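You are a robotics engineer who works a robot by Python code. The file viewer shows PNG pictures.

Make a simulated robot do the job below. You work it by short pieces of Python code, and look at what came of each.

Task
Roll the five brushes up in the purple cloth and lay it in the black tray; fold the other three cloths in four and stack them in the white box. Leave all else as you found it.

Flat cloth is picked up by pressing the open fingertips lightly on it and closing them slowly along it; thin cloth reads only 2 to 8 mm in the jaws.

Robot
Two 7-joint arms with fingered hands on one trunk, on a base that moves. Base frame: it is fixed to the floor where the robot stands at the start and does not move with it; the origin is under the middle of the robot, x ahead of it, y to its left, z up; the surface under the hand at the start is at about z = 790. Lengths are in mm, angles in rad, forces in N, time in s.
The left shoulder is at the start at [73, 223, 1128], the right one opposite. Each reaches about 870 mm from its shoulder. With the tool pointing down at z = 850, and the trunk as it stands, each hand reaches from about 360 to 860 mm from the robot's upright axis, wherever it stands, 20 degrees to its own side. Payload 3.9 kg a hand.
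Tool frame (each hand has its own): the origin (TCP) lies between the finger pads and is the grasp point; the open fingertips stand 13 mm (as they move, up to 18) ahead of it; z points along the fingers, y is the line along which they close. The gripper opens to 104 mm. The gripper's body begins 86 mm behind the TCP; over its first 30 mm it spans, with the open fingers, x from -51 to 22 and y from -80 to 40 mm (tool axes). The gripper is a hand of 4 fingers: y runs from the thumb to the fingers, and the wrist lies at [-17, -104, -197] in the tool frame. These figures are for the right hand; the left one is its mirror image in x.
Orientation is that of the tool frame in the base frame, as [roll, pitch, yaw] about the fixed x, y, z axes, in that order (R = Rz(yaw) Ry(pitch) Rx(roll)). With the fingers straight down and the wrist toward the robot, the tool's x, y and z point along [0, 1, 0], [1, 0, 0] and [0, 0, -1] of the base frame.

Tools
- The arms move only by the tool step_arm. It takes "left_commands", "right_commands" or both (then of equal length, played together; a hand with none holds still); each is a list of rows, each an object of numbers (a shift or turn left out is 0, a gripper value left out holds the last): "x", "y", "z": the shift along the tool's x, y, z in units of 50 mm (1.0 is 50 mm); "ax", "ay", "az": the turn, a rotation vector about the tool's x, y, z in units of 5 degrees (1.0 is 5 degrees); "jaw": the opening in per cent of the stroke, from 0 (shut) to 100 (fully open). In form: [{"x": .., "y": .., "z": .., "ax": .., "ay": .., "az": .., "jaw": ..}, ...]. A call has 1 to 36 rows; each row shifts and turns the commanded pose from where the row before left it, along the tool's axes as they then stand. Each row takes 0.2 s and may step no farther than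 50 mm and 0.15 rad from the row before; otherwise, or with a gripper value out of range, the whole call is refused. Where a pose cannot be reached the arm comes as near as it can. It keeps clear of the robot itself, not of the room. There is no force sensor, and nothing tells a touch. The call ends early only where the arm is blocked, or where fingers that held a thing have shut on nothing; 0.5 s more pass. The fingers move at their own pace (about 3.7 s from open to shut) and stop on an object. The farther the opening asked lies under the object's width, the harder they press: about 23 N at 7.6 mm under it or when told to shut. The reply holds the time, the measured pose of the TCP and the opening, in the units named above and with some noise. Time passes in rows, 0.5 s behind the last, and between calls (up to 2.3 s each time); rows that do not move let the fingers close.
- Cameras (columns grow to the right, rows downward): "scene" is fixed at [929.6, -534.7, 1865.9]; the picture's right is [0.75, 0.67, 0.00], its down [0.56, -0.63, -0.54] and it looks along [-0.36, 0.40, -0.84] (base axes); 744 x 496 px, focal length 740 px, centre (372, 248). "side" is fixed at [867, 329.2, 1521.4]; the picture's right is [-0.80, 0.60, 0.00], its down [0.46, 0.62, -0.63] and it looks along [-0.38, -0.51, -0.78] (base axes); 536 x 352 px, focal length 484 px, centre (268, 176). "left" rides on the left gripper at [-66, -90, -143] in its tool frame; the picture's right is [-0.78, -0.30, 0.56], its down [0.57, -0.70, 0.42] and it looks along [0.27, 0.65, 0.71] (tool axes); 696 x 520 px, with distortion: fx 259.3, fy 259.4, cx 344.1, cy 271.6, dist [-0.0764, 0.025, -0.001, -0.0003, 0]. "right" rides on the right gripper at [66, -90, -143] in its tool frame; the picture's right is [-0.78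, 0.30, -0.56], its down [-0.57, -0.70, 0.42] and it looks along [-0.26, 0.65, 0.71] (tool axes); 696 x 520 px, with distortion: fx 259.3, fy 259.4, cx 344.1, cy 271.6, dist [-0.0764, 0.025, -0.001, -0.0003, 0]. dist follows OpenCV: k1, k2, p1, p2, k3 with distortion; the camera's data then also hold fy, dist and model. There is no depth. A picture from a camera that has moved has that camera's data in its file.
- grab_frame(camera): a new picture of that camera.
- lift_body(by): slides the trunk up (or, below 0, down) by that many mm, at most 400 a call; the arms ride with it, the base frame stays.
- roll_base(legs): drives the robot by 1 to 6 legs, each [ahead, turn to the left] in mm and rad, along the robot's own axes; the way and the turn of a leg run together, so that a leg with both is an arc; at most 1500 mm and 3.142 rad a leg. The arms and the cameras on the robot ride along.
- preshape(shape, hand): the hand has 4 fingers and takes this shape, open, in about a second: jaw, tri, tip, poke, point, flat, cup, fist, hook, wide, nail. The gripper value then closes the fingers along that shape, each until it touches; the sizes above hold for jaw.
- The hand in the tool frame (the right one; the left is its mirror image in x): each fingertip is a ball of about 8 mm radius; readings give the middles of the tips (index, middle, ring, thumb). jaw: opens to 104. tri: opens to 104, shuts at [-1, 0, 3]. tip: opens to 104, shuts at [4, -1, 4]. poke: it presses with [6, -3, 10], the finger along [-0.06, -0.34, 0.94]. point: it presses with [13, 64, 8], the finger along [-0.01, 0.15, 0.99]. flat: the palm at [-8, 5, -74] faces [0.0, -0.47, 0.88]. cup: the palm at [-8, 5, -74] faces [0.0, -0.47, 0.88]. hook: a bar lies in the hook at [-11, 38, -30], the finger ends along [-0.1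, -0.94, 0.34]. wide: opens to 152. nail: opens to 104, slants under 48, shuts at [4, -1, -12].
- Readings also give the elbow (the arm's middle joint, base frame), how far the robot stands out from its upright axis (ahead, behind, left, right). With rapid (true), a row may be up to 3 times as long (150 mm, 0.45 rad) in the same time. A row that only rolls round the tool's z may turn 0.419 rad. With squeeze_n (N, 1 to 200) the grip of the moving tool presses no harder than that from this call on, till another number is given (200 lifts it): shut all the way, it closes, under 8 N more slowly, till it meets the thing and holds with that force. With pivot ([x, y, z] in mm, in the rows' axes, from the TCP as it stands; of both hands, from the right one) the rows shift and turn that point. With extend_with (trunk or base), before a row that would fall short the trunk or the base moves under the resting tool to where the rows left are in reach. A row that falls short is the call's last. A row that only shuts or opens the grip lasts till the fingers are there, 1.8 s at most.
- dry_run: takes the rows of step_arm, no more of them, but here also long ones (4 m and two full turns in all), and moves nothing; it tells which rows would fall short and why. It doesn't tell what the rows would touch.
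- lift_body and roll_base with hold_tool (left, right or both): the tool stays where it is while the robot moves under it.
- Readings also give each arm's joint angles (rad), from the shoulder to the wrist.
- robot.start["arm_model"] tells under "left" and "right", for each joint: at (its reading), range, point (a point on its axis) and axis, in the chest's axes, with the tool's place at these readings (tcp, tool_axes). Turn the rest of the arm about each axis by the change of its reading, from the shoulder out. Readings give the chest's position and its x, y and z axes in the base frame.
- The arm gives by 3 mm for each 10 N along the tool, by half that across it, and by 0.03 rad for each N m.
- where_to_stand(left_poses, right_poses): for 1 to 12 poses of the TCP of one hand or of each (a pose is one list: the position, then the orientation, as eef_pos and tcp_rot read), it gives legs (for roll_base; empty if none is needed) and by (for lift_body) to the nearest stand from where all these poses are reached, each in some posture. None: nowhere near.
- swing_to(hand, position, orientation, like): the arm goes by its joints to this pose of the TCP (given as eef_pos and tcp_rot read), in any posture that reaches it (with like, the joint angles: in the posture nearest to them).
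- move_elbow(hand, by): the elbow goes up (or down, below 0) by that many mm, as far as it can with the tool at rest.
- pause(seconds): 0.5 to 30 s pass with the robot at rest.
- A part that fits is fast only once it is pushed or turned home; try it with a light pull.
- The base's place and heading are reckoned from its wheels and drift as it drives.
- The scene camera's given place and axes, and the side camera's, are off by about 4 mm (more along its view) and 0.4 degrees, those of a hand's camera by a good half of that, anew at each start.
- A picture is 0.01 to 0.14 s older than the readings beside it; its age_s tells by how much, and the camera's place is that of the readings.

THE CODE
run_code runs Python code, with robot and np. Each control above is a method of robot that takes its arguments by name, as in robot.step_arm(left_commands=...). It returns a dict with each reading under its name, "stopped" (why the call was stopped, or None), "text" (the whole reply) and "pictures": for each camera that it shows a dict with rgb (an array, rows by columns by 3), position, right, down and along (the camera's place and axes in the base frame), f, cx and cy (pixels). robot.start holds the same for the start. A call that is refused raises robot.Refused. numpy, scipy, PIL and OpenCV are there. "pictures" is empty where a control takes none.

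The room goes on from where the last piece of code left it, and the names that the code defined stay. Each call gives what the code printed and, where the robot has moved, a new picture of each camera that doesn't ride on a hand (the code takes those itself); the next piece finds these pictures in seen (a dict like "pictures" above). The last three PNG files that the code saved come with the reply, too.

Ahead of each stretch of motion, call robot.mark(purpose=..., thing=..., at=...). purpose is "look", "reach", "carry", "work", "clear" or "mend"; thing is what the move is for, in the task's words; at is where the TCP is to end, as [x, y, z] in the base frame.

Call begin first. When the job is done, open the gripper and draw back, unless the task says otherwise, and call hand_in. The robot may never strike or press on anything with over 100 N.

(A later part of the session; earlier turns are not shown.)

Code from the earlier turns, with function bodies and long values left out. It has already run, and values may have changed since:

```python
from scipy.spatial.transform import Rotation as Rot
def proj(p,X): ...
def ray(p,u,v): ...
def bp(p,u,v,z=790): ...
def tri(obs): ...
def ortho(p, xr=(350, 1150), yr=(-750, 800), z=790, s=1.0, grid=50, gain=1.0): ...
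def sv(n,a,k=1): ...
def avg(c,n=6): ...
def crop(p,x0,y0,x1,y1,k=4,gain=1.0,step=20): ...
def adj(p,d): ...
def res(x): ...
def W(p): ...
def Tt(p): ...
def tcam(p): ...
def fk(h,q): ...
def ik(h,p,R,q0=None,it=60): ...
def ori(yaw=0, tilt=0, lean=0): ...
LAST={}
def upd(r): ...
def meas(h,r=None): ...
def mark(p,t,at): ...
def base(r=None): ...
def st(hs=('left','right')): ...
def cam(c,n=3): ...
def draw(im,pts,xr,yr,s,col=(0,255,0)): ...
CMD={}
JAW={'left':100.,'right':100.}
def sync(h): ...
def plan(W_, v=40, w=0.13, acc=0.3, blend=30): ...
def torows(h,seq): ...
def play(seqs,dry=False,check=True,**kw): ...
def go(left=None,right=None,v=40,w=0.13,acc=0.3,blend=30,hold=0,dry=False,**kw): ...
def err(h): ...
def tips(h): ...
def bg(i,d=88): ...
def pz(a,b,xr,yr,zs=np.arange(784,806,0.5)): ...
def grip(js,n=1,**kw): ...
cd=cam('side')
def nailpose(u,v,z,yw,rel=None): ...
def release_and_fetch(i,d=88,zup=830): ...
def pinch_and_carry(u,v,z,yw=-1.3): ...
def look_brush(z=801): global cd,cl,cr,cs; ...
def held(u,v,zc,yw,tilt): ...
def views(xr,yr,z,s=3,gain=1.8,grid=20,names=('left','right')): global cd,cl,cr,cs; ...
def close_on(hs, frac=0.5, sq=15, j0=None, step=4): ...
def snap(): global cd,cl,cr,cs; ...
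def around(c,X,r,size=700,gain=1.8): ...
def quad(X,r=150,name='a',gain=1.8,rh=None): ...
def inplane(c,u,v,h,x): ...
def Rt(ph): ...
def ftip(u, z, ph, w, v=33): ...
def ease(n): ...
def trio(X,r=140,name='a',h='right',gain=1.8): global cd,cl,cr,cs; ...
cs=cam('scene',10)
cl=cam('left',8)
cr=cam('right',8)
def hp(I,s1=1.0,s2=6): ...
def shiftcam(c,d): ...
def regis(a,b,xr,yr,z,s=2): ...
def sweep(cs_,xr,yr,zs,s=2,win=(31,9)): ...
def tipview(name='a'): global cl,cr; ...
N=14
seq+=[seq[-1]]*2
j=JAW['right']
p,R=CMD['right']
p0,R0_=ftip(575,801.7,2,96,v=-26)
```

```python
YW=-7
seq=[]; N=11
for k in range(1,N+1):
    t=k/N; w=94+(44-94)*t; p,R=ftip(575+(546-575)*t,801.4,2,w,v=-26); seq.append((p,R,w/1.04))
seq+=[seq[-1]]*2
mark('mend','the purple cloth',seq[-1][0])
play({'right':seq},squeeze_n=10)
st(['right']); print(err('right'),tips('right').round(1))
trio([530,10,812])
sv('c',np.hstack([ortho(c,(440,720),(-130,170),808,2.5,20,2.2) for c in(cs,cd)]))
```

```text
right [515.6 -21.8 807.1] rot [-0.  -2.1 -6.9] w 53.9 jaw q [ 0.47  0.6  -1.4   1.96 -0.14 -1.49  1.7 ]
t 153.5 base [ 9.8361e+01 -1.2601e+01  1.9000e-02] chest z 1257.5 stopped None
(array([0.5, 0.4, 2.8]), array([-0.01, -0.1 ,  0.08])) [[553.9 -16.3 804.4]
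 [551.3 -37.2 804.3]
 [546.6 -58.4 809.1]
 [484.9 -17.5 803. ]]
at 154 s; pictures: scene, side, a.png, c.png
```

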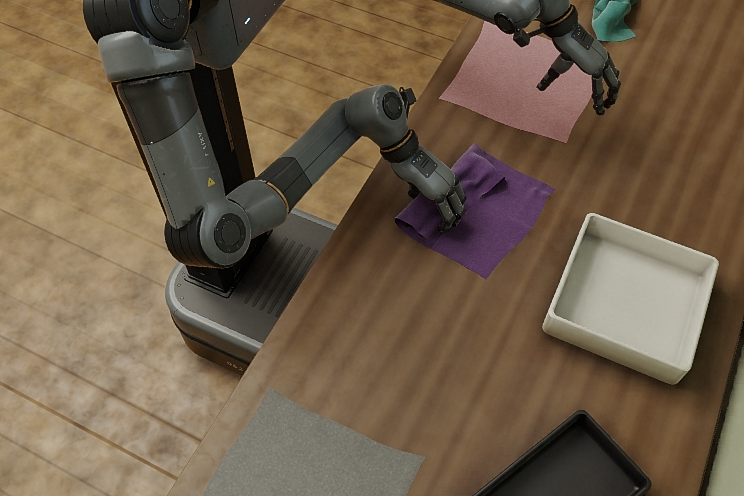

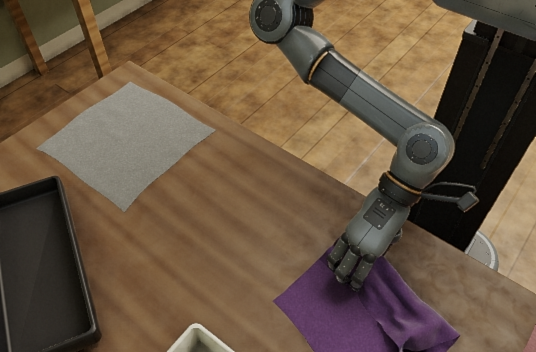

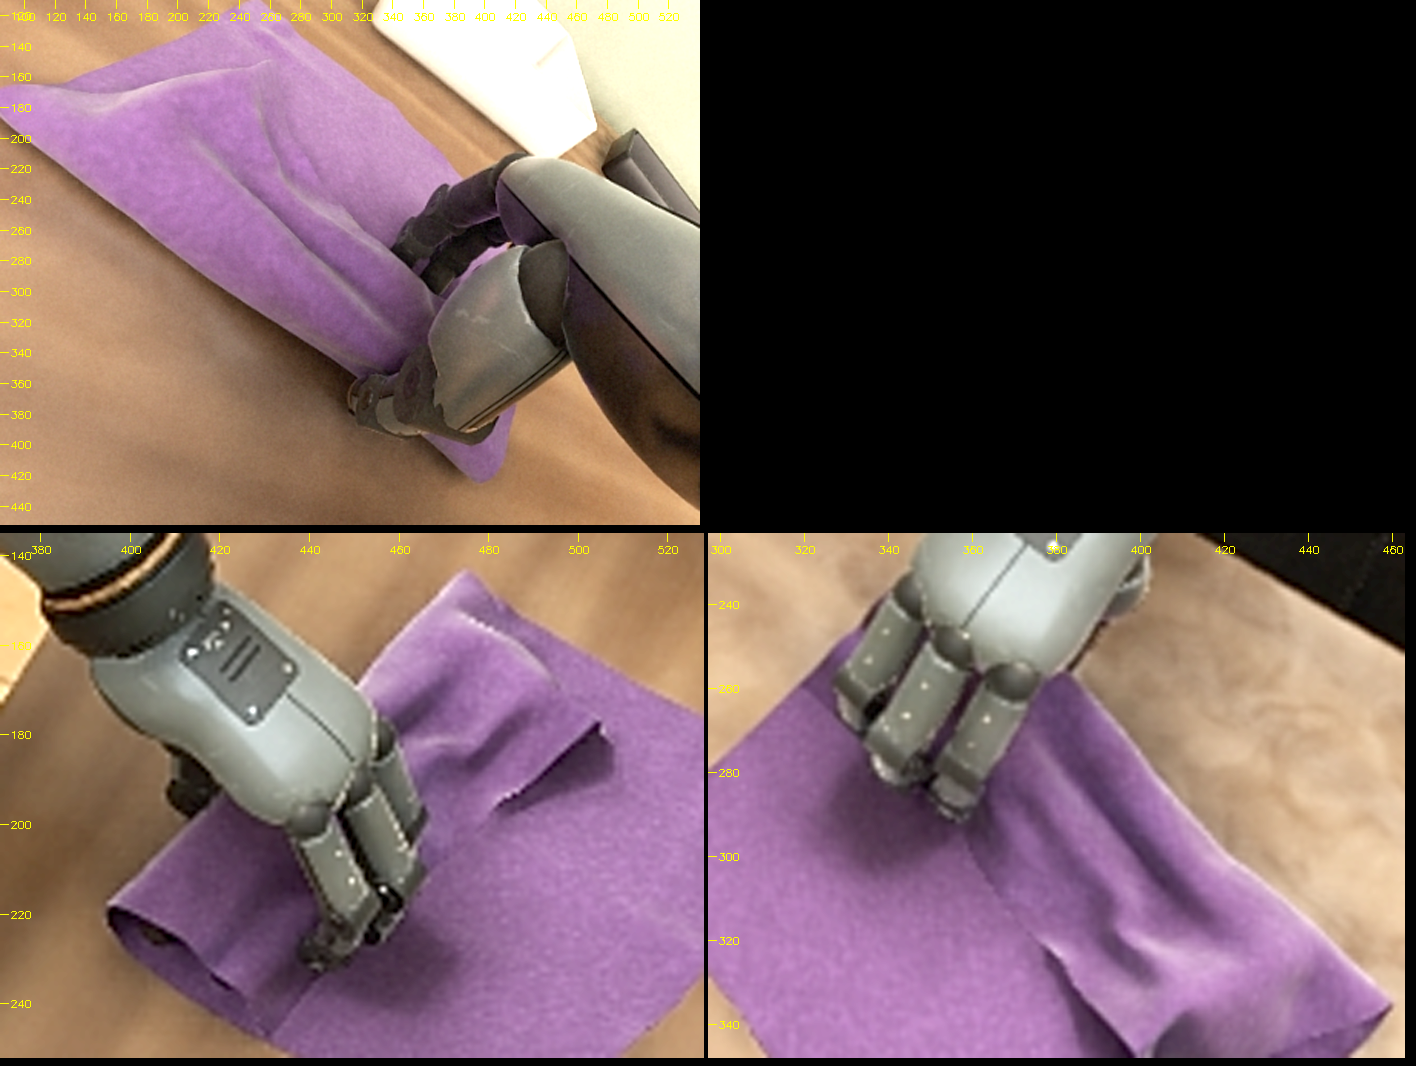

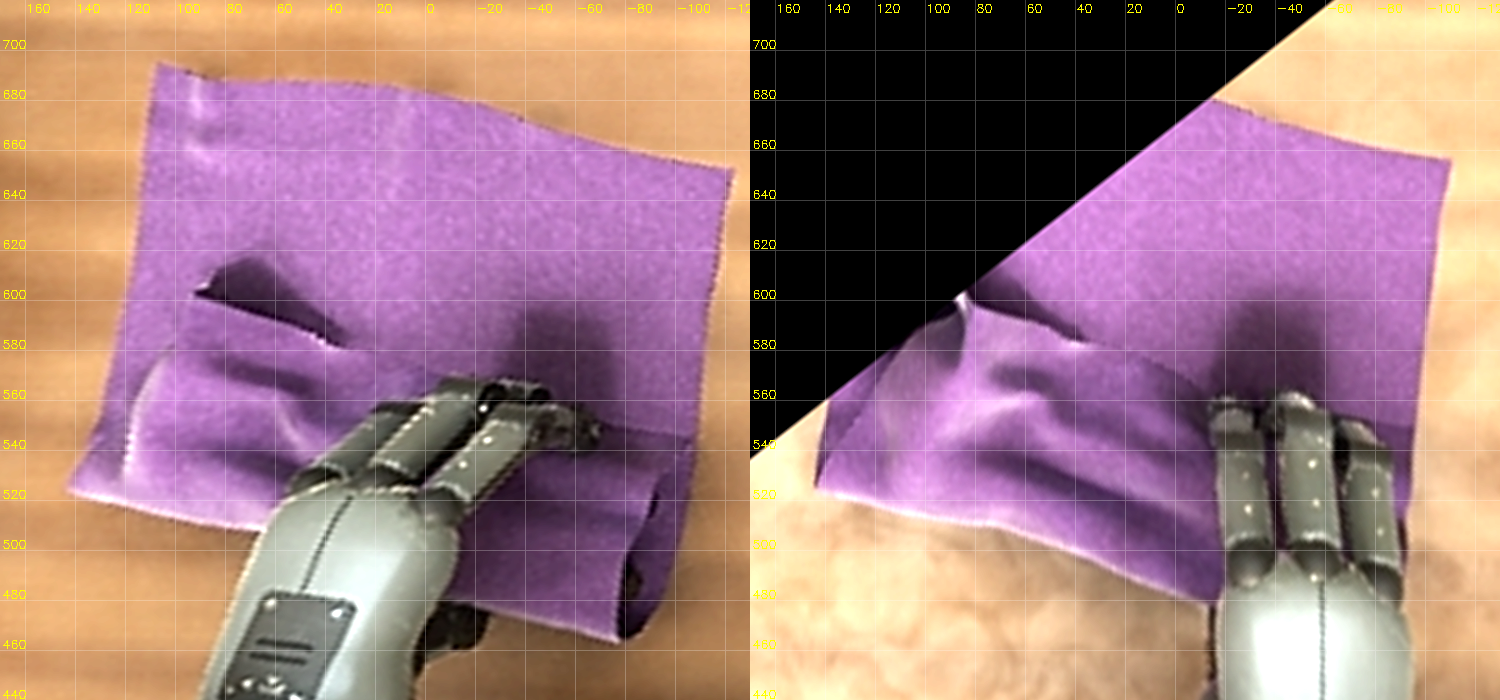

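```python
cFL=bp(cs,555,188,793.5); cFR=bp(cs,486,277.5,793.5); print(cFL,cFR)
OFF={'left':np.array([1.,-3,-2.7]),'right':np.array([0.,6,0.])}   # told = true + OFF
def cornerpose(h,c,yaw,inside,edge_off,w,tilt=0,far=True):
    # c: corner in the hand's own frame; the edge finger's middle stands edge_off beyond the edge
    R=ori(yaw,tilt); f=Rot.from_euler('z',yaw,degrees=True).apply([1,0,0]); l=Rot.from_euler('z',yaw,degrees=True).apply([0,1,0])
    s=1 if far else -1
    p=np.array(c,float)+l*inside*(1 if h=='right' else -1)+s*f*(edge_off-(w/2+8.5)); return p,R
pl,Rl=cornerpose('left',cFL+OFF['left'],-10,20,4,40); pr,Rr=cornerpose('right',cFR+OFF['right'],-10,20,4,40); pl[2]=828; pr[2]=830
p=CMD['right'][0]
mark('clear','the purple cloth',p+[0,0,50])
grip({'right':66},1)
mark('reach','the purple cloth',pr)
go(right=[dict(p=p+[0,0,48],v=14,r=20),dict(p=pr+[0,0,25],R=Rr,jaw=39,r=15),dict(p=pr,v=10)],left=[dict(p=[665,230,866],jaw=39),dict(p=pl+[0,0,25],R=Rl),dict(p=pl)],v=24,hold=1)
st()
def cornerview(xr,yr,zs={'left':791.3,'right':794},s=3.5,name='a',stack=np.vstack):
    snap()
    sv(name,stack([draw(ortho(c,xr,yr,zs[h],s,20,1.8),tips(h),xr,yr,s) for h,c in(('left',cl),('right',cr))]))
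cornerview((560,730),(-150,170))
sv('c',np.hstack([ortho(c,(440,720),(-130,170),808,2.5,20,2.2) for c in(cs,cd)]))
for h in CMD: print(h,err(h),tips(h).round(1))
```

```text
[691.7692967  121.16495803 793.5       ] [ 648.85027995 -110.79627154  793.5       ]
left [665.7 102.7 828. ] rot [-0.1  0.3 -9.9] w 40.7 jaw q [ 0.2   0.25 -0.52  1.69  0.05 -1.14  0.45]
right [629.1 -80.3 831.7] rot [ 0.2 -0.1 -9.7] w 40.5 jaw q [ 0.58  0.69 -1.2   1.84  0.13 -1.34  1.54]
t 158.3 base [ 9.8361e+01 -1.2601e+01  1.9000e-02] chest z 1256.8 stopped None
left (array([ 0.5, -0. ,  0. ]), array([-0.06,  0.34,  0.1 ])) [[691.7  88.9 823.5]
 [694.7 109.3 823.9]
 [699.2 129.4 826.7]
 [636.9 108.1 825.1]]
right (array([0.9, 0.6, 1.7]), array([ 0.15, -0.12,  0.33])) [[ 658.8  -75.2  828.5]
 [ 654.4  -96.1  827.4]
 [ 651.2 -116.4  830.7]
 [ 599.7  -75.2  828.2]]
at 158 s; pictures: scene, side, a.png, c.png
```

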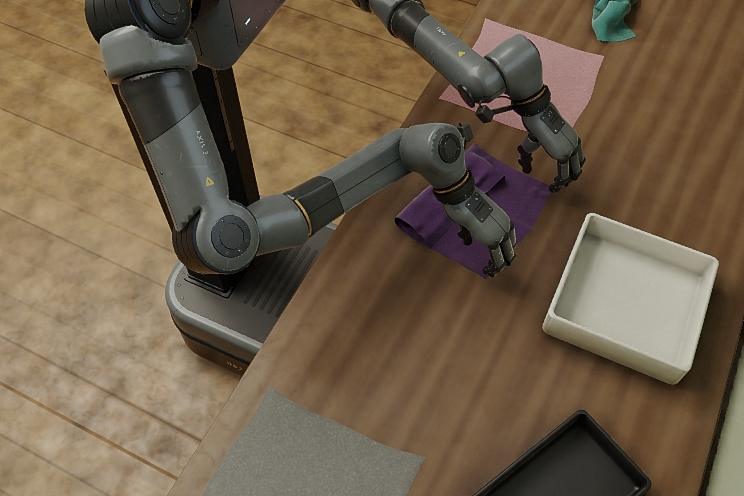

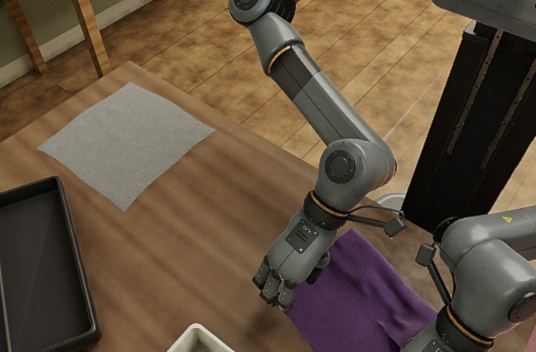

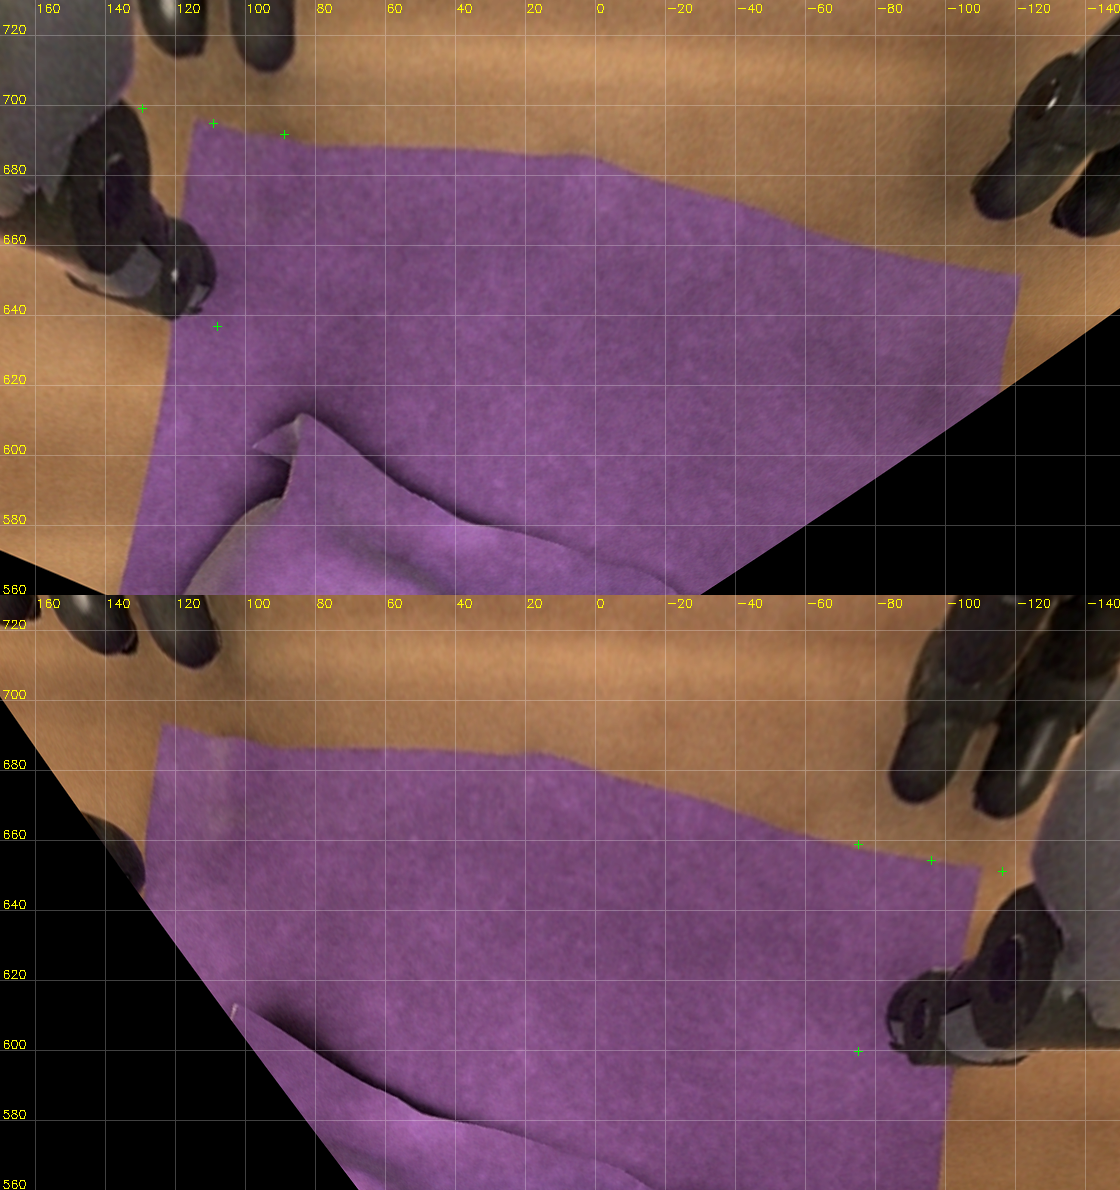

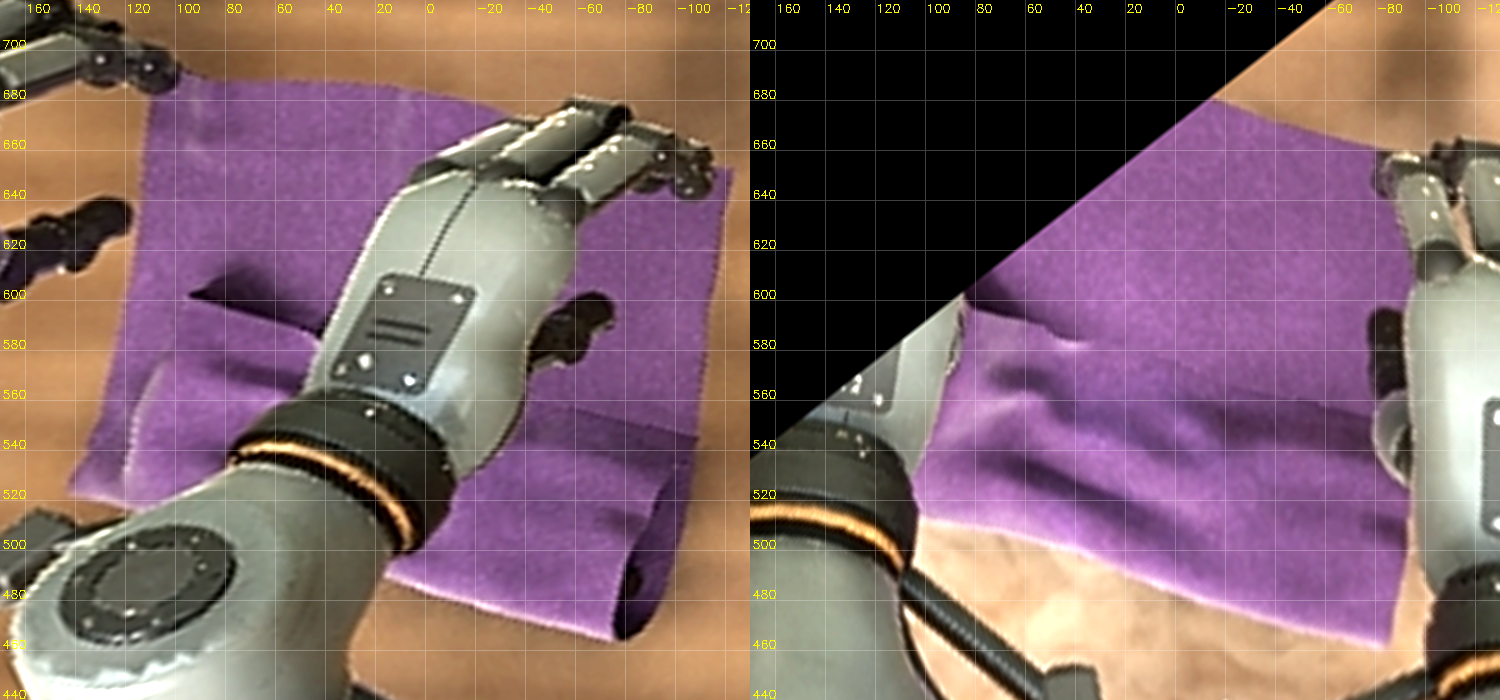

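```python
f=Rot.from_euler('z',-10,degrees=True).apply([1,0,0])
pl=CMD['left'][0]+f*7+[0,-4,0]; pr=CMD['right'][0]+f*7+[0,-1,0]
mark('reach','the purple cloth',[pr[0]-14,pr[1],802])
go(left=[dict(p=[pl[0],pl[1],807],r=3),dict(p=[pl[0],pl[1],800.2],v=3)],right=[dict(p=[pr[0],pr[1],808]),dict(p=[pr[0],pr[1],801.2])],v=10)
for h in CMD: print(h,err(h),tips(h).round(1)[:,2])
def close_to(hs,j1,frac,step=3.2,sq=15,tail=0):
    S={}
    for h in hs:
        p,R=CMD[h]; j=JAW[h]; n=max(1,int(round((j-j1)/step))); d=R[:,1].copy(); d[2]=0; d/=np.linalg.norm(d)
        S[h]=[(p+d*frac*(j-a)*1.04,R,a if a>=11.9 else 0) for a in np.linspace(j,j1,n+1)[1:]]; S[h]+=[S[h][-1]]*tail
    n=max(len(s) for s in S.values())
    for h in S: S[h]+=[S[h][-1]]*(n-len(S[h]))
    return play(S,squeeze_n=sq)
close_to(['left','right'],16,-0.5)
for h in CMD: print(h,LAST[h+'_grip_width'],err(h),tips(h).round(1)[:,2])
tipview(); cornerview((560,730),(-150,170),name='b')
```

```text
left (array([0.8, 0.6, 2.2]), array([-0.08,  0.22,  0.1 ])) [797.9 798.4 801.1 799.4]
right (array([0.7, 0.4, 4. ]), array([ 0.25, -0.25,  0.21])) [802.1 800.9 804.2 801.6]
left 14.3 (array([0.5, 0.3, 1. ]), array([-0.08,  0.22,  0.1 ])) [798.5 798.2 799.4 800.2]
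right 14.5 (array([0.9, 0.4, 2.9]), array([ 0.11, -0.05,  0.1 ])) [802.  801.1 802.9 803.1]
at 163 s; pictures: scene, side, a.png, b.png
```

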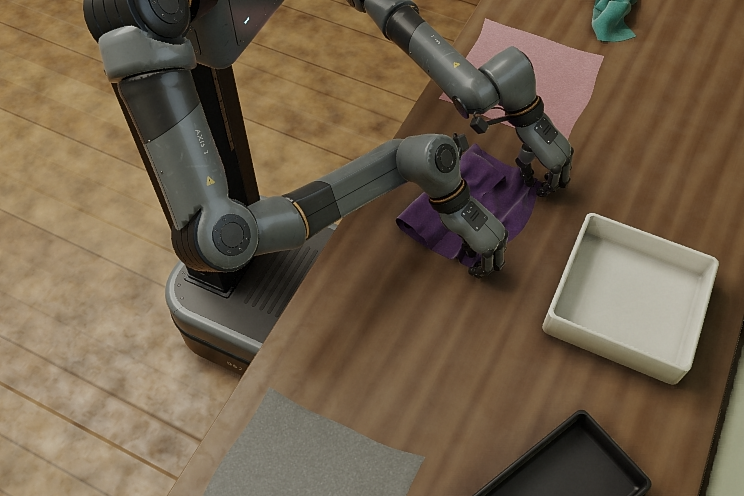

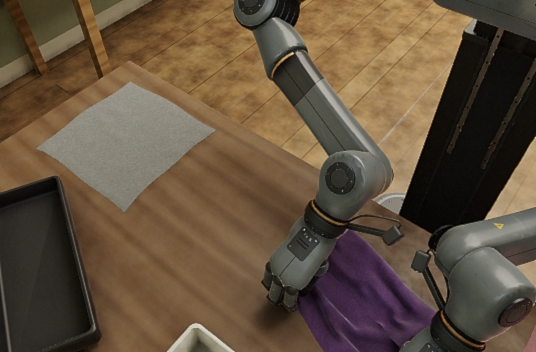

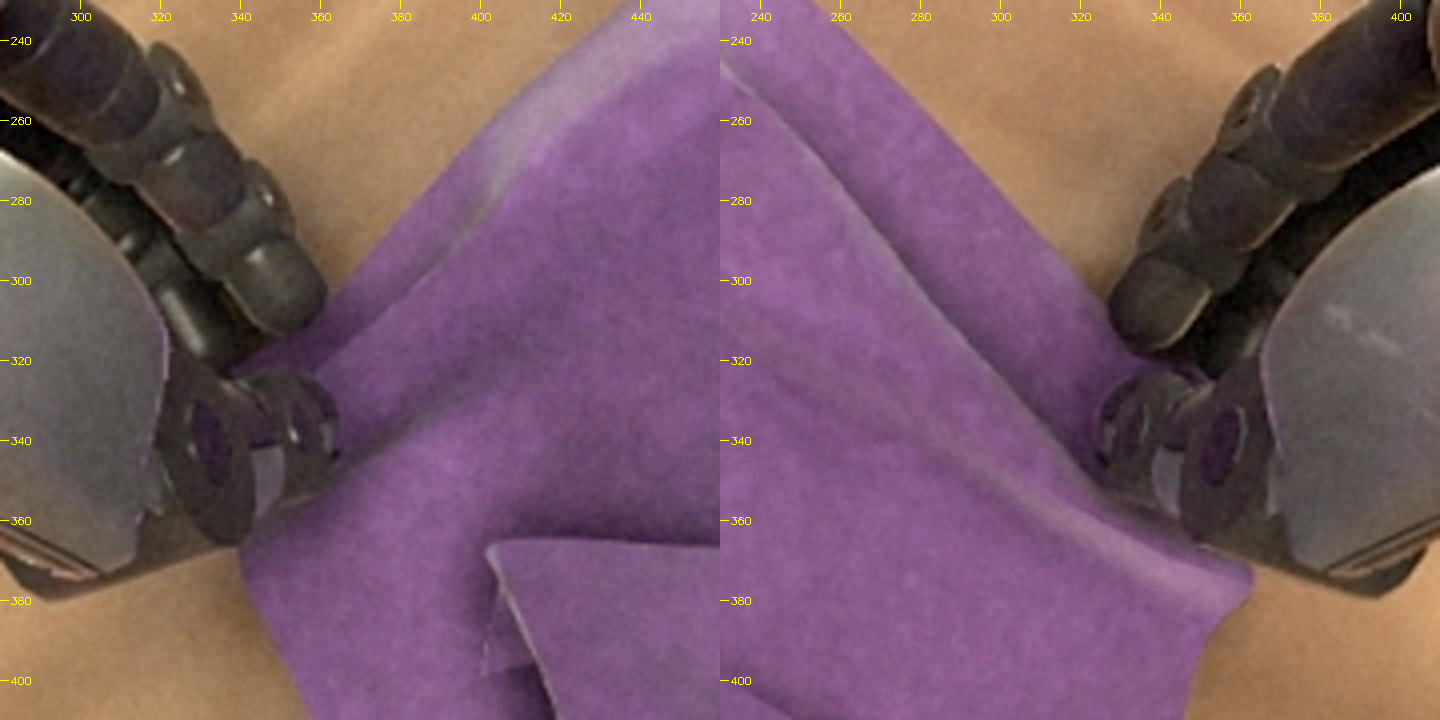

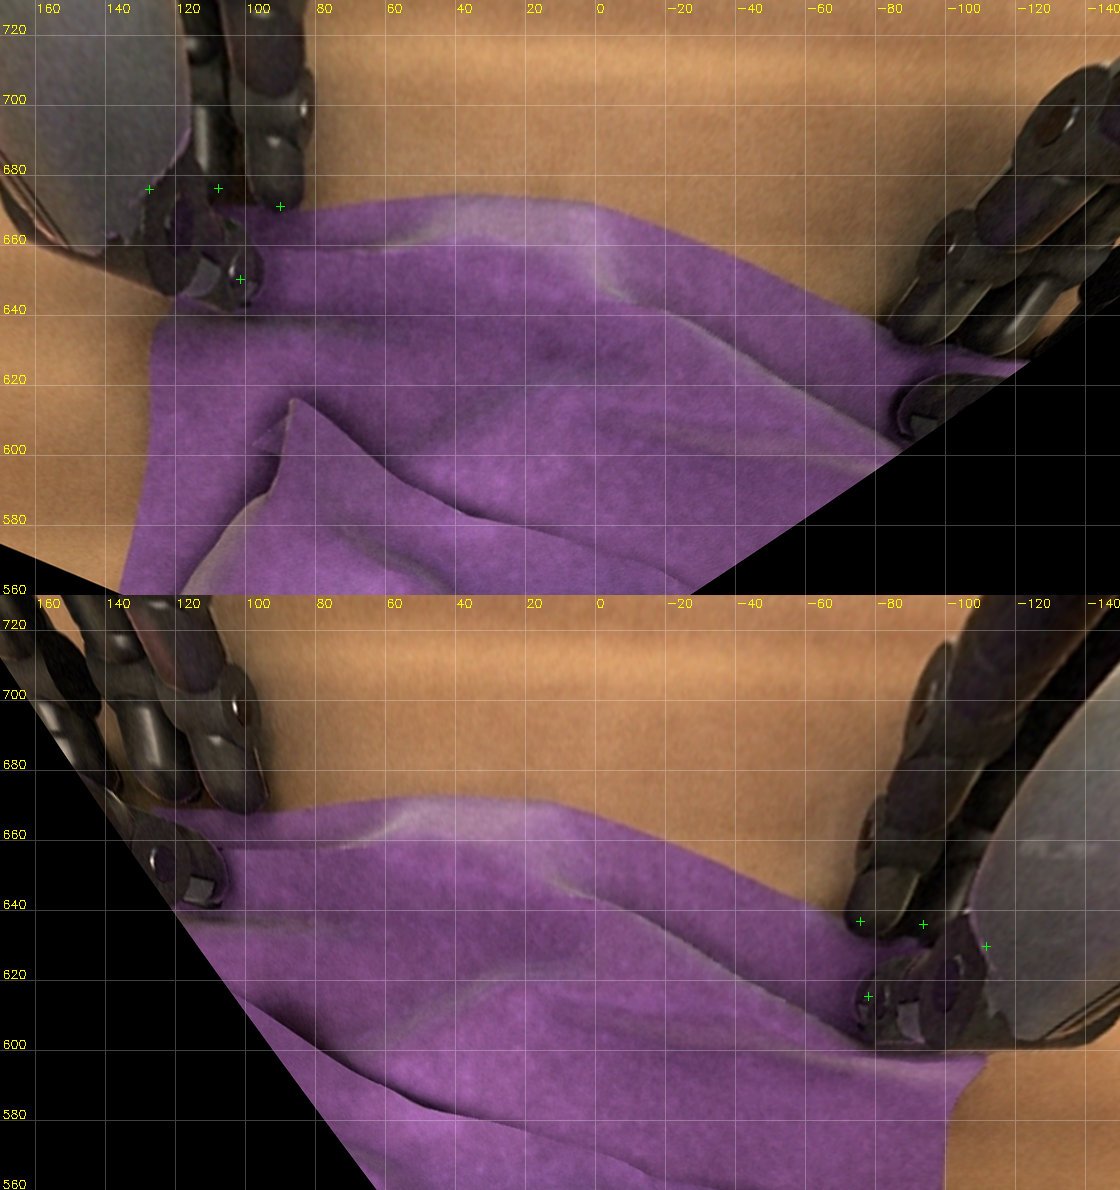

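```python
tl=tips('left');tr=tips('right'); W0=29
def jawat(h,T,w,tilt,z,yaw=-10,adv=3):
    R=ori(yaw,tilt); fm=T[:2].mean(0); f=Rot.from_euler('z',yaw,degrees=True).apply([1,0,0])
    p=fm+f*(adv-(w/2+8.5)); p[2]=z; return p,R
pl,Rl=jawat('left',tl,W0,1.3,798.3); pr,Rr=jawat('right',tr,W0,1.3,799.6)
mark('mend','the purple cloth',pr)
l0=CMD['left'][0];r0=CMD['right'][0]
go(left=[dict(p=l0+[0,0,14],v=7,r=4),dict(p=pl+[0,0,16],R=Rl,jaw=W0/1.04,v=2.5,r=4),dict(p=pl+[0,0,6],v=5,r=2),dict(p=pl,v=3)],right=[dict(p=r0+[0,0,14]),dict(p=pr+[0,0,16],R=Rr,jaw=W0/1.04),dict(p=pr+[0,0,6]),dict(p=pr)],v=10)
for h in CMD: print(h,LAST[h+'_grip_width'],err(h),tips(h).round(1)[:,2])
tipview('b')
close_to(['left','right'],0,-0.4,tail=2)
for h in CMD: print(h,LAST[h+'_grip_width'],err(h),LAST[h+'_fingertips'])
tipview(); cornerview((560,730),(-150,170),name='c')
```

```text
left 29.7 (array([0.4, 0.1, 4.4]), array([0.19, 0.09, 0.1 ])) [799.1 798.8 802.7 800. ]
right 29.7 (array([0.4, 0.9, 6.2]), array([0.04, 0.23, 0.21])) [802.5 802.8 806.4 803. ]
left 5.3 (array([ 0.9, -0.1,  3. ]), array([ 0.07, -0.24,  0.21])) [[-8.2, 9.1, 3.4], [11.1, 6.2, 2.3], [30.3, 6.5, 0.5], [0.8, 0.1, -1.6]]
right 4.6 (array([1.2, 1. , 4.7]), array([ 0.06, -0.3 ,  0.1 ])) [[7.0, 8.4, 2.7], [-10.9, 5.9, 1.2], [-29.7, 5.4, 1.3], [0.3, -0.8, -0.9]]
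at 169 s; pictures: scene, side, b.png, a.png, c.png
```

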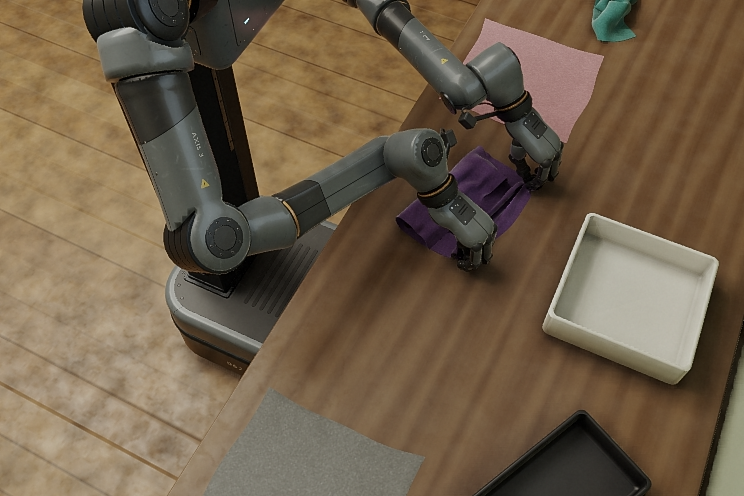

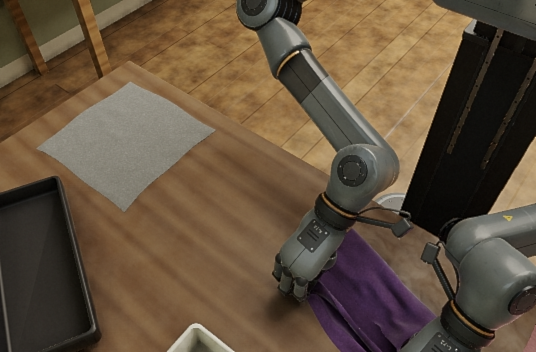

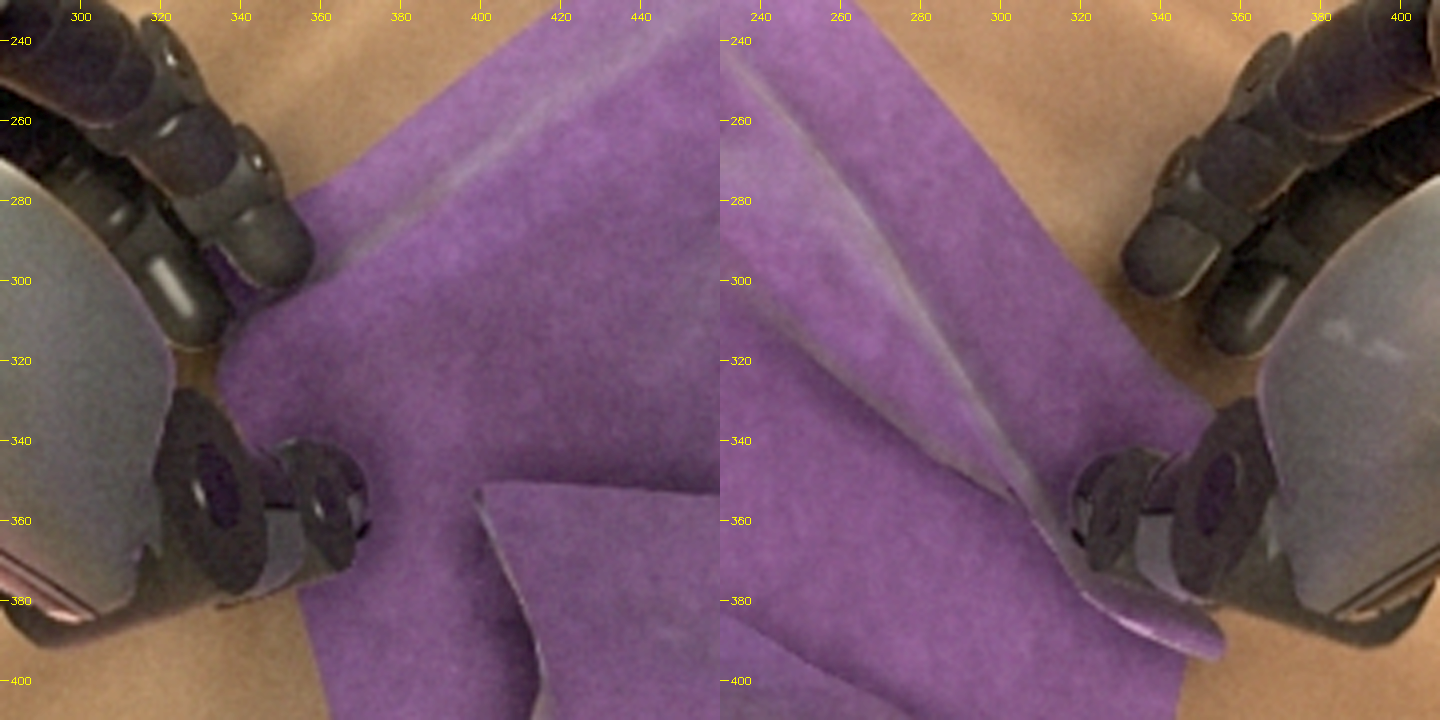

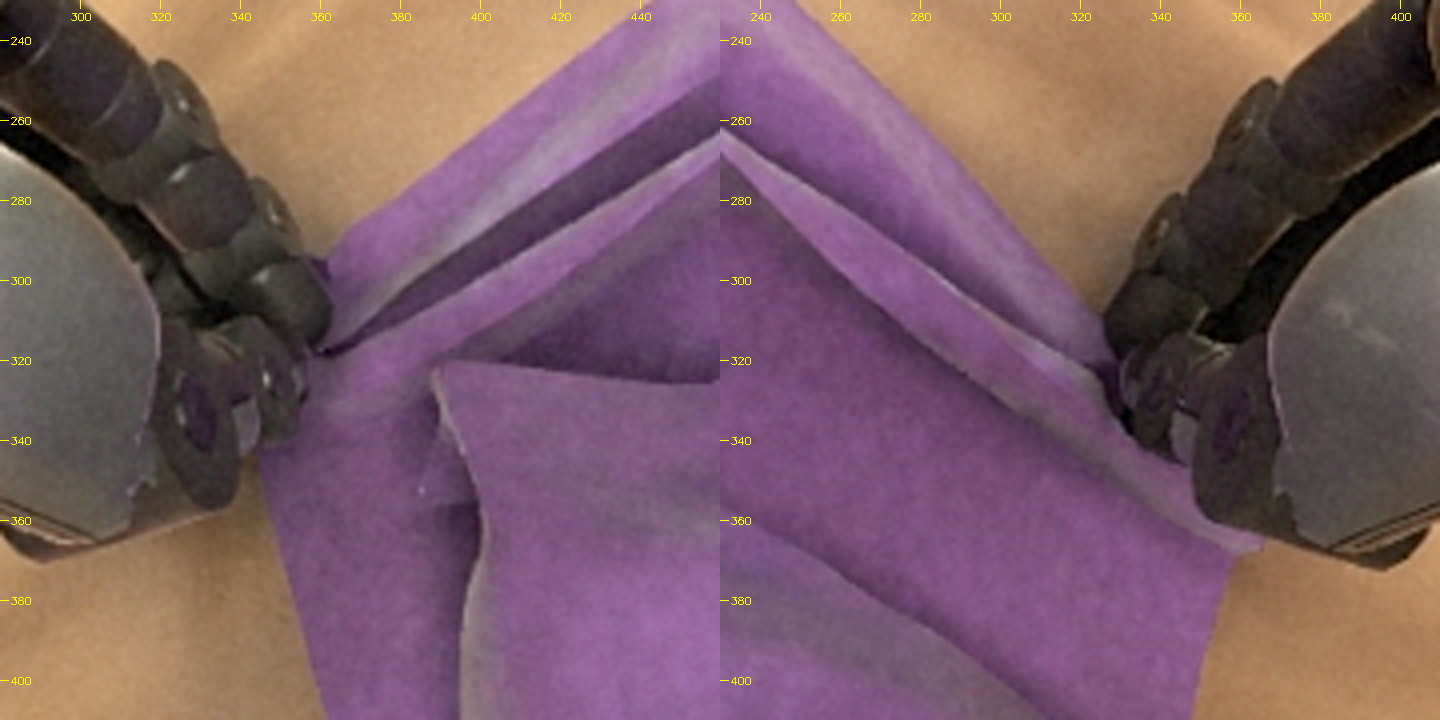

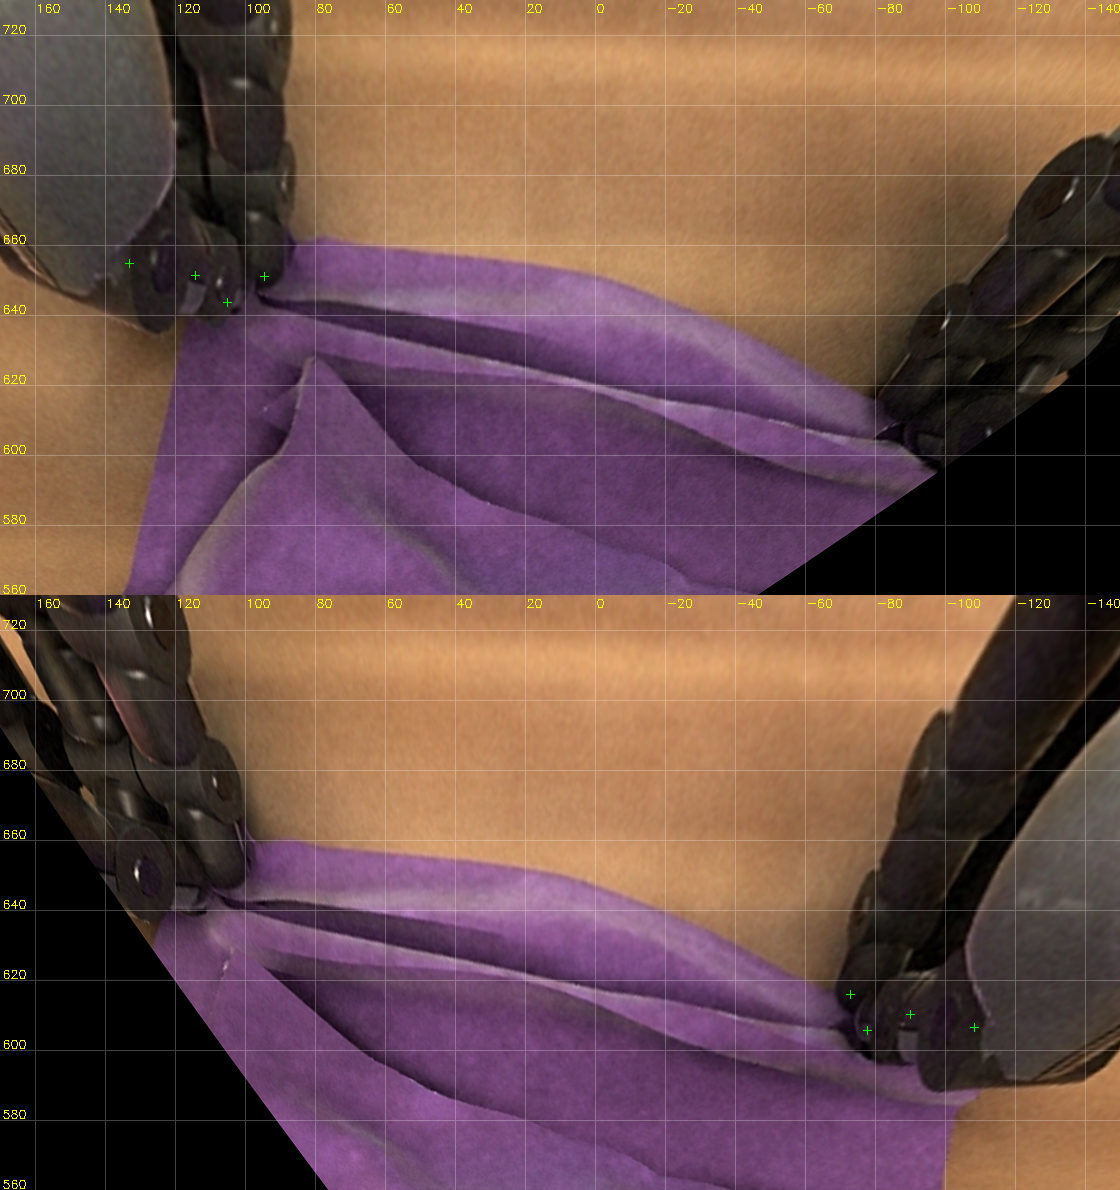

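```python
l0=CMD['left'][0].copy(); r0=CMD['right'][0].copy(); print(l0,r0)
f=Rot.from_euler('z',-10,degrees=True).apply([1,0,0])
def wp(p0,d,z,tilt,**k): 
    q=p0-f*d; q[2]=z; return dict(p=q,R=ori(-10,tilt),**k)
Lw=[wp(l0,12,818,4,v=7),wp(l0,55,848,10),wp(l0,105,848,20)]
Rw=[wp(r0,12,820,4),wp(r0,58,858,10),wp(r0,112,858,20)]
mark('work','the purple cloth',Rw[-1]['p'])
go(left=Lw,right=Rw,v=12,blend=25)
for h in CMD: print(h,LAST[h+'_grip_width'],err(h))
snap(); quad([530,20,820],gain=1.6)
sv('c',np.hstack([ortho(c,(420,700),(-130,170),812,2.5,20,2.2) for c in(cs,cd)]))
```

```text
[642.52624341 104.43346122 798.3       ] [605.27273169 -79.17713917 799.6       ]
STOPPED stopped in row 15 (right hand): the held thing left the tool; the commanded pose is now the measured one
Traceback (most recent call last):
  File "code52", line 9, in <module>
    go(left=Lw,right=Rw,v=12,blend=25)
    ~~^^^^^^^^^^^^^^^^^^^^^^^^^^^^^^^^
  File "code11", line 67, in go
    return play(s,dry=dry,**kw)
  File "code11", line 61, in play
    raise RuntimeError('stopped')
RuntimeError: stopped
at 172 s; pictures: scene, side
```

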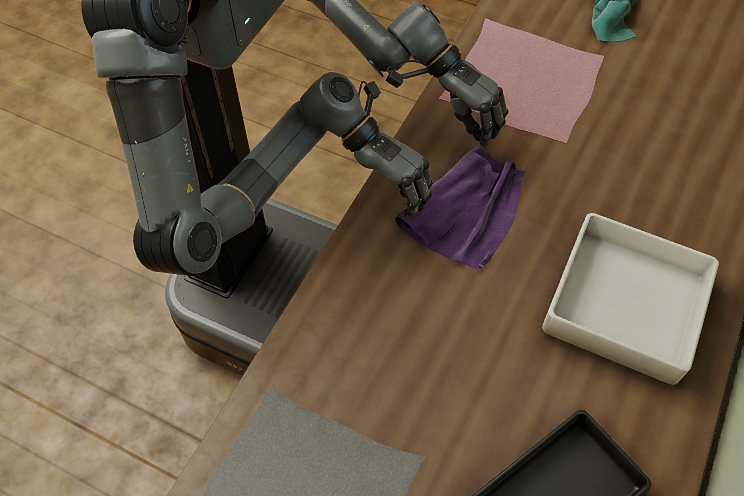

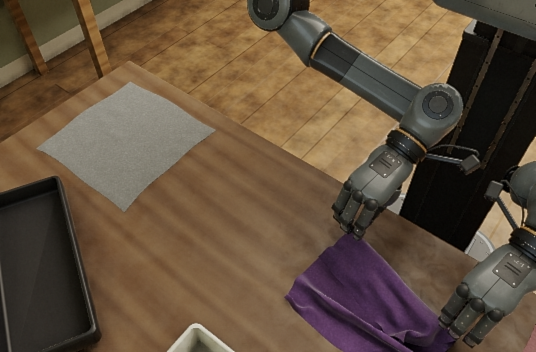

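```python
print(LAST['text']); st()
snap(); quad([570,20,810],gain=1.6)
sv('c',np.hstack([ortho(c,(420,700),(-130,170),802,2.5,20,2.2) for c in(cs,cd)]))
```

```text
t: 172.2
left_eef_pos: [489.4, 261.0, 848.8]
left_tcp_rot: [2.8, 0.002, 1.661]
left_grip_width: 0.0
left_shape: jaw
left_fingertips: [[-6.9, 6.8, 4.8], [11.1, 4.6, 4.2], [30.1, 4.1, -0.2], [-0.3, -6.8, 1.6]]
left_joint angles: [-0.41, 0.344, -0.572, 2.114, -0.389, -0.681, 0.564]
left_elbow: [-19.9, 293.0, 995.0]
right_eef_pos: [494.4, 73.8, 858.7]
right_tcp_rot: [2.796, 0.002, 1.663]
right_grip_width: 0.0
right_shape: jaw
right_fingertips: [[7.5, 4.5, 3.3], [-10.8, 2.8, 2.5], [-30.4, 4.1, 1.0], [0.3, -3.8, 0.6]]
right_joint angles: [0.389, 0.698, -1.499, 2.093, -0.545, -1.635, 1.806]
right_elbow: [380.0, -298.1, 1040.1]
left joints allow a turn about the tool's z of: [5.411, -0.349]
right joints allow a turn about the tool's z of: [0.873, -2.443]
trunk travel left (down, up): [-711.0, 229.0]
robot x, y, heading: [98.3, 13.8, 0.286]
stands out: [490.0, 240.0, 370.0, 440.0]
chest position: [94.3, 12.9, 1258.1]
chest axes: [[0.959, 0.2833, 0.0003], [-0.2833, 0.959, -0.0001], [-0.0003, 0.0001, 1.0]]
stopped in row 15 (right hand): the held thing left the tool; the commanded pose is now the measured one
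left [540.9 122.6 848.8] rot [ -0.1 -19.6 -10.1] w 0.0 jaw q [-0.41  0.34 -0.57  2.11 -0.39 -0.68  0.56]
right [496.4 -59.3 858.7] rot [ -0.1 -19.8 -10. ] w 0.0 jaw q [ 0.39  0.7  -1.5   2.09 -0.55 -1.64  1.81]
t 172.2 base [ 9.8457e+01 -1.2628e+01  1.9000e-02] chest z 1258.1 stopped stopped in row 15 (right hand): the held thing left the tool; the commanded pose is now the measured one
at 172 s; pictures: a.png, c.png
```

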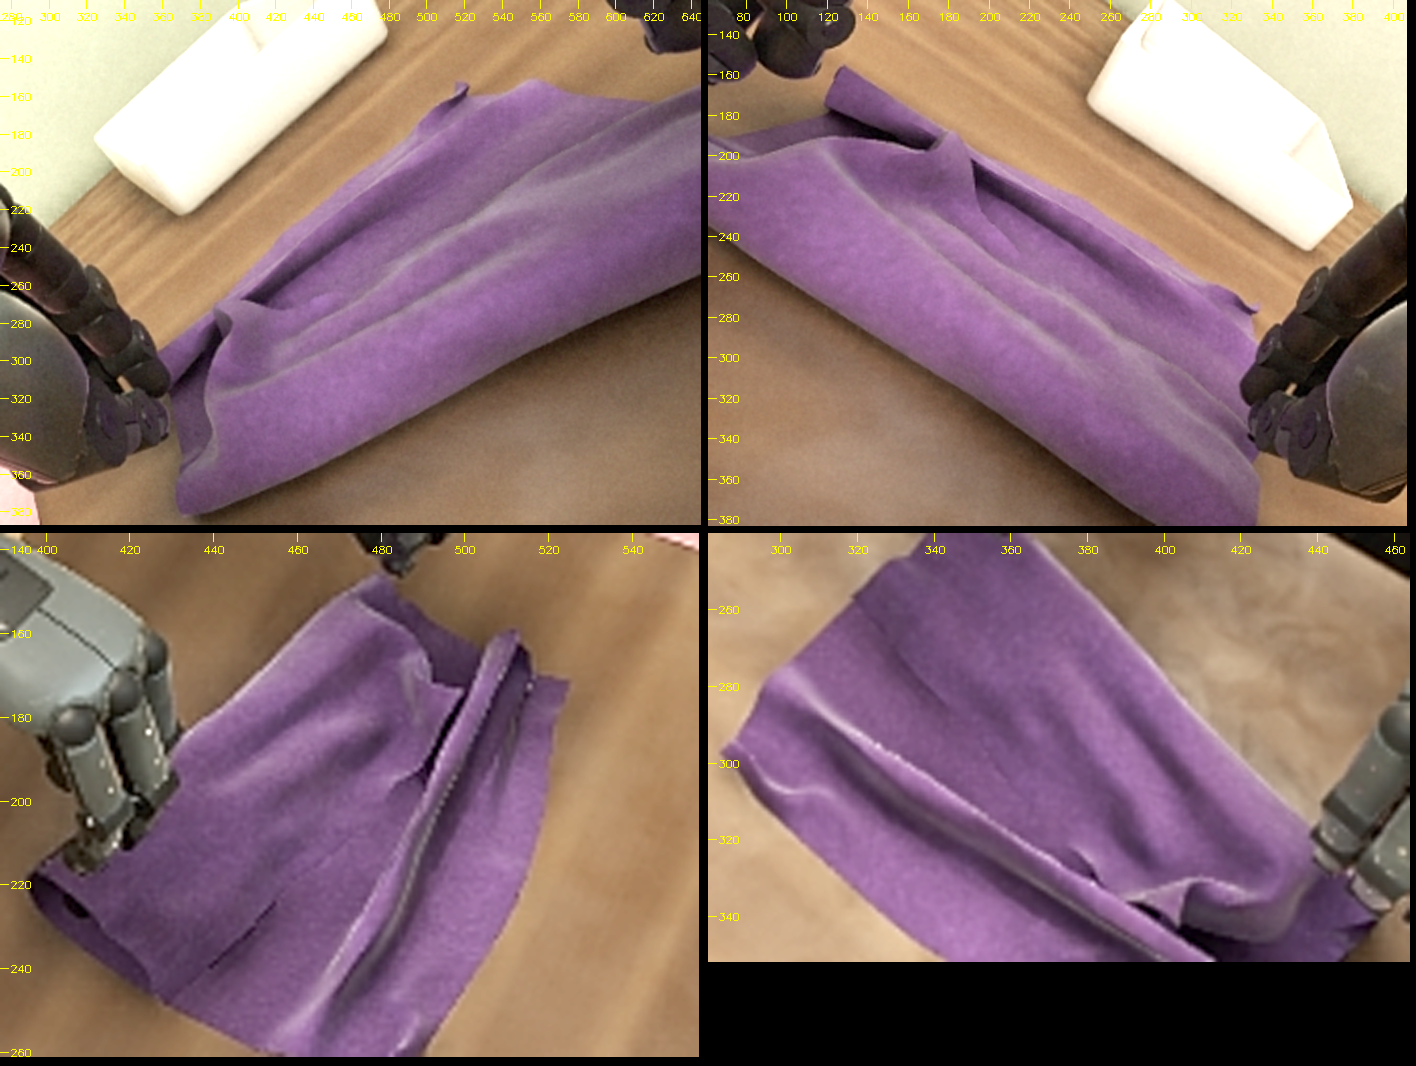

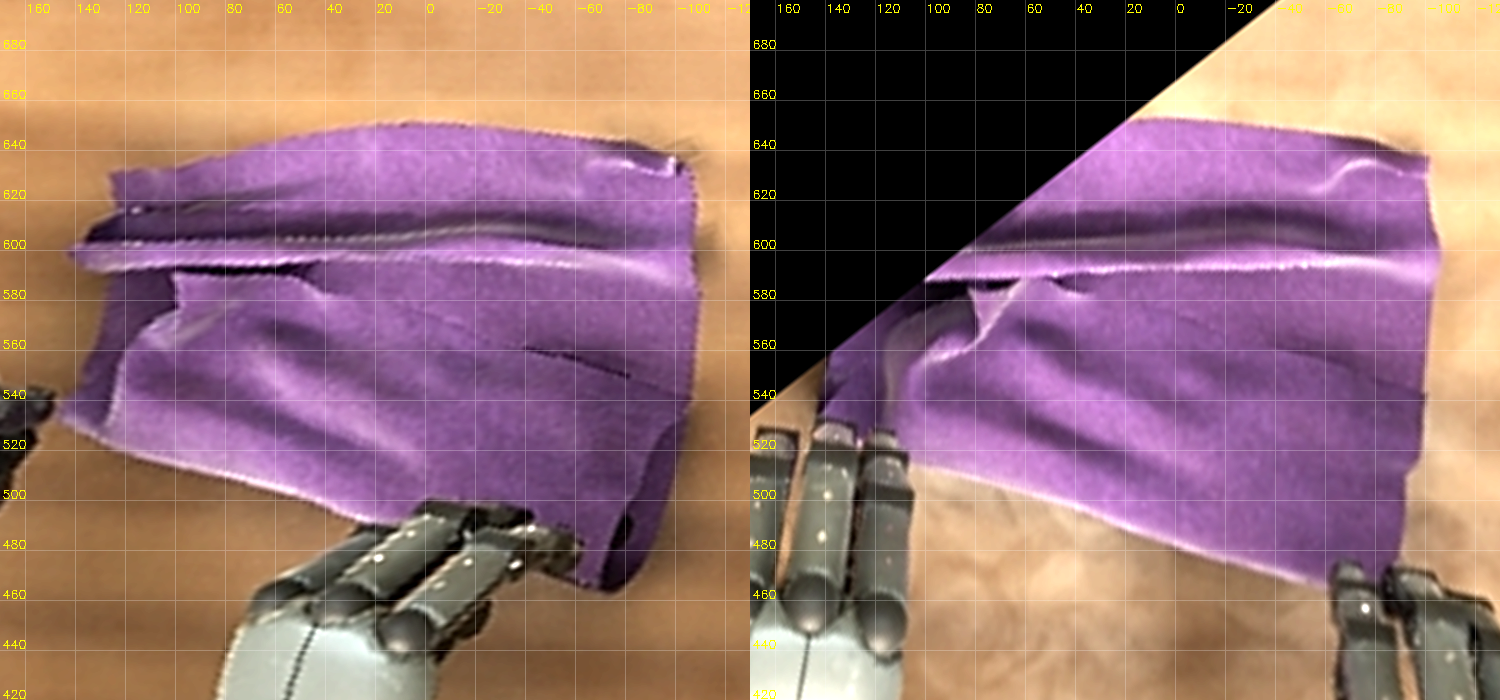

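```python
pl=np.array([601,112,846.]); pr=np.array([610,-76,846.])
mark('mend','the purple cloth',pr)
go(left=[dict(p=pl,R=ori(-3,1),jaw=40)],right=[dict(p=pr,R=ori(-3,1),jaw=58)],v=14,hold=1)
cornerview((520,690),(-150,170))
for h in CMD: print(h,LAST[h+'_grip_width'],err(h),tips(h).round(1))
sv('c',np.hstack([ortho(c,(420,700),(-130,170),802,2.5,20,2.2) for c in(cs,cd)]))
```

```text
left 39.6 (array([-0.4,  0.3, -0.1]), array([ 0.12,  0.16, -0.08])) [[628.6 101.6 842.3]
 [629.4 121.5 842. ]
 [631.4 142.5 846.2]
 [570.9 114.  842.8]]
right 59.4 (array([ 0.3, -0. ,  0.4]), array([ 0.16, -0.19,  0.2 ])) [[ 648.3  -68.1  843.3]
 [ 647.2  -88.3  842.6]
 [ 646.  -111.   846.1]
 [ 571.3  -75.1  842.3]]
at 175 s; pictures: scene, side, a.png, c.png
```

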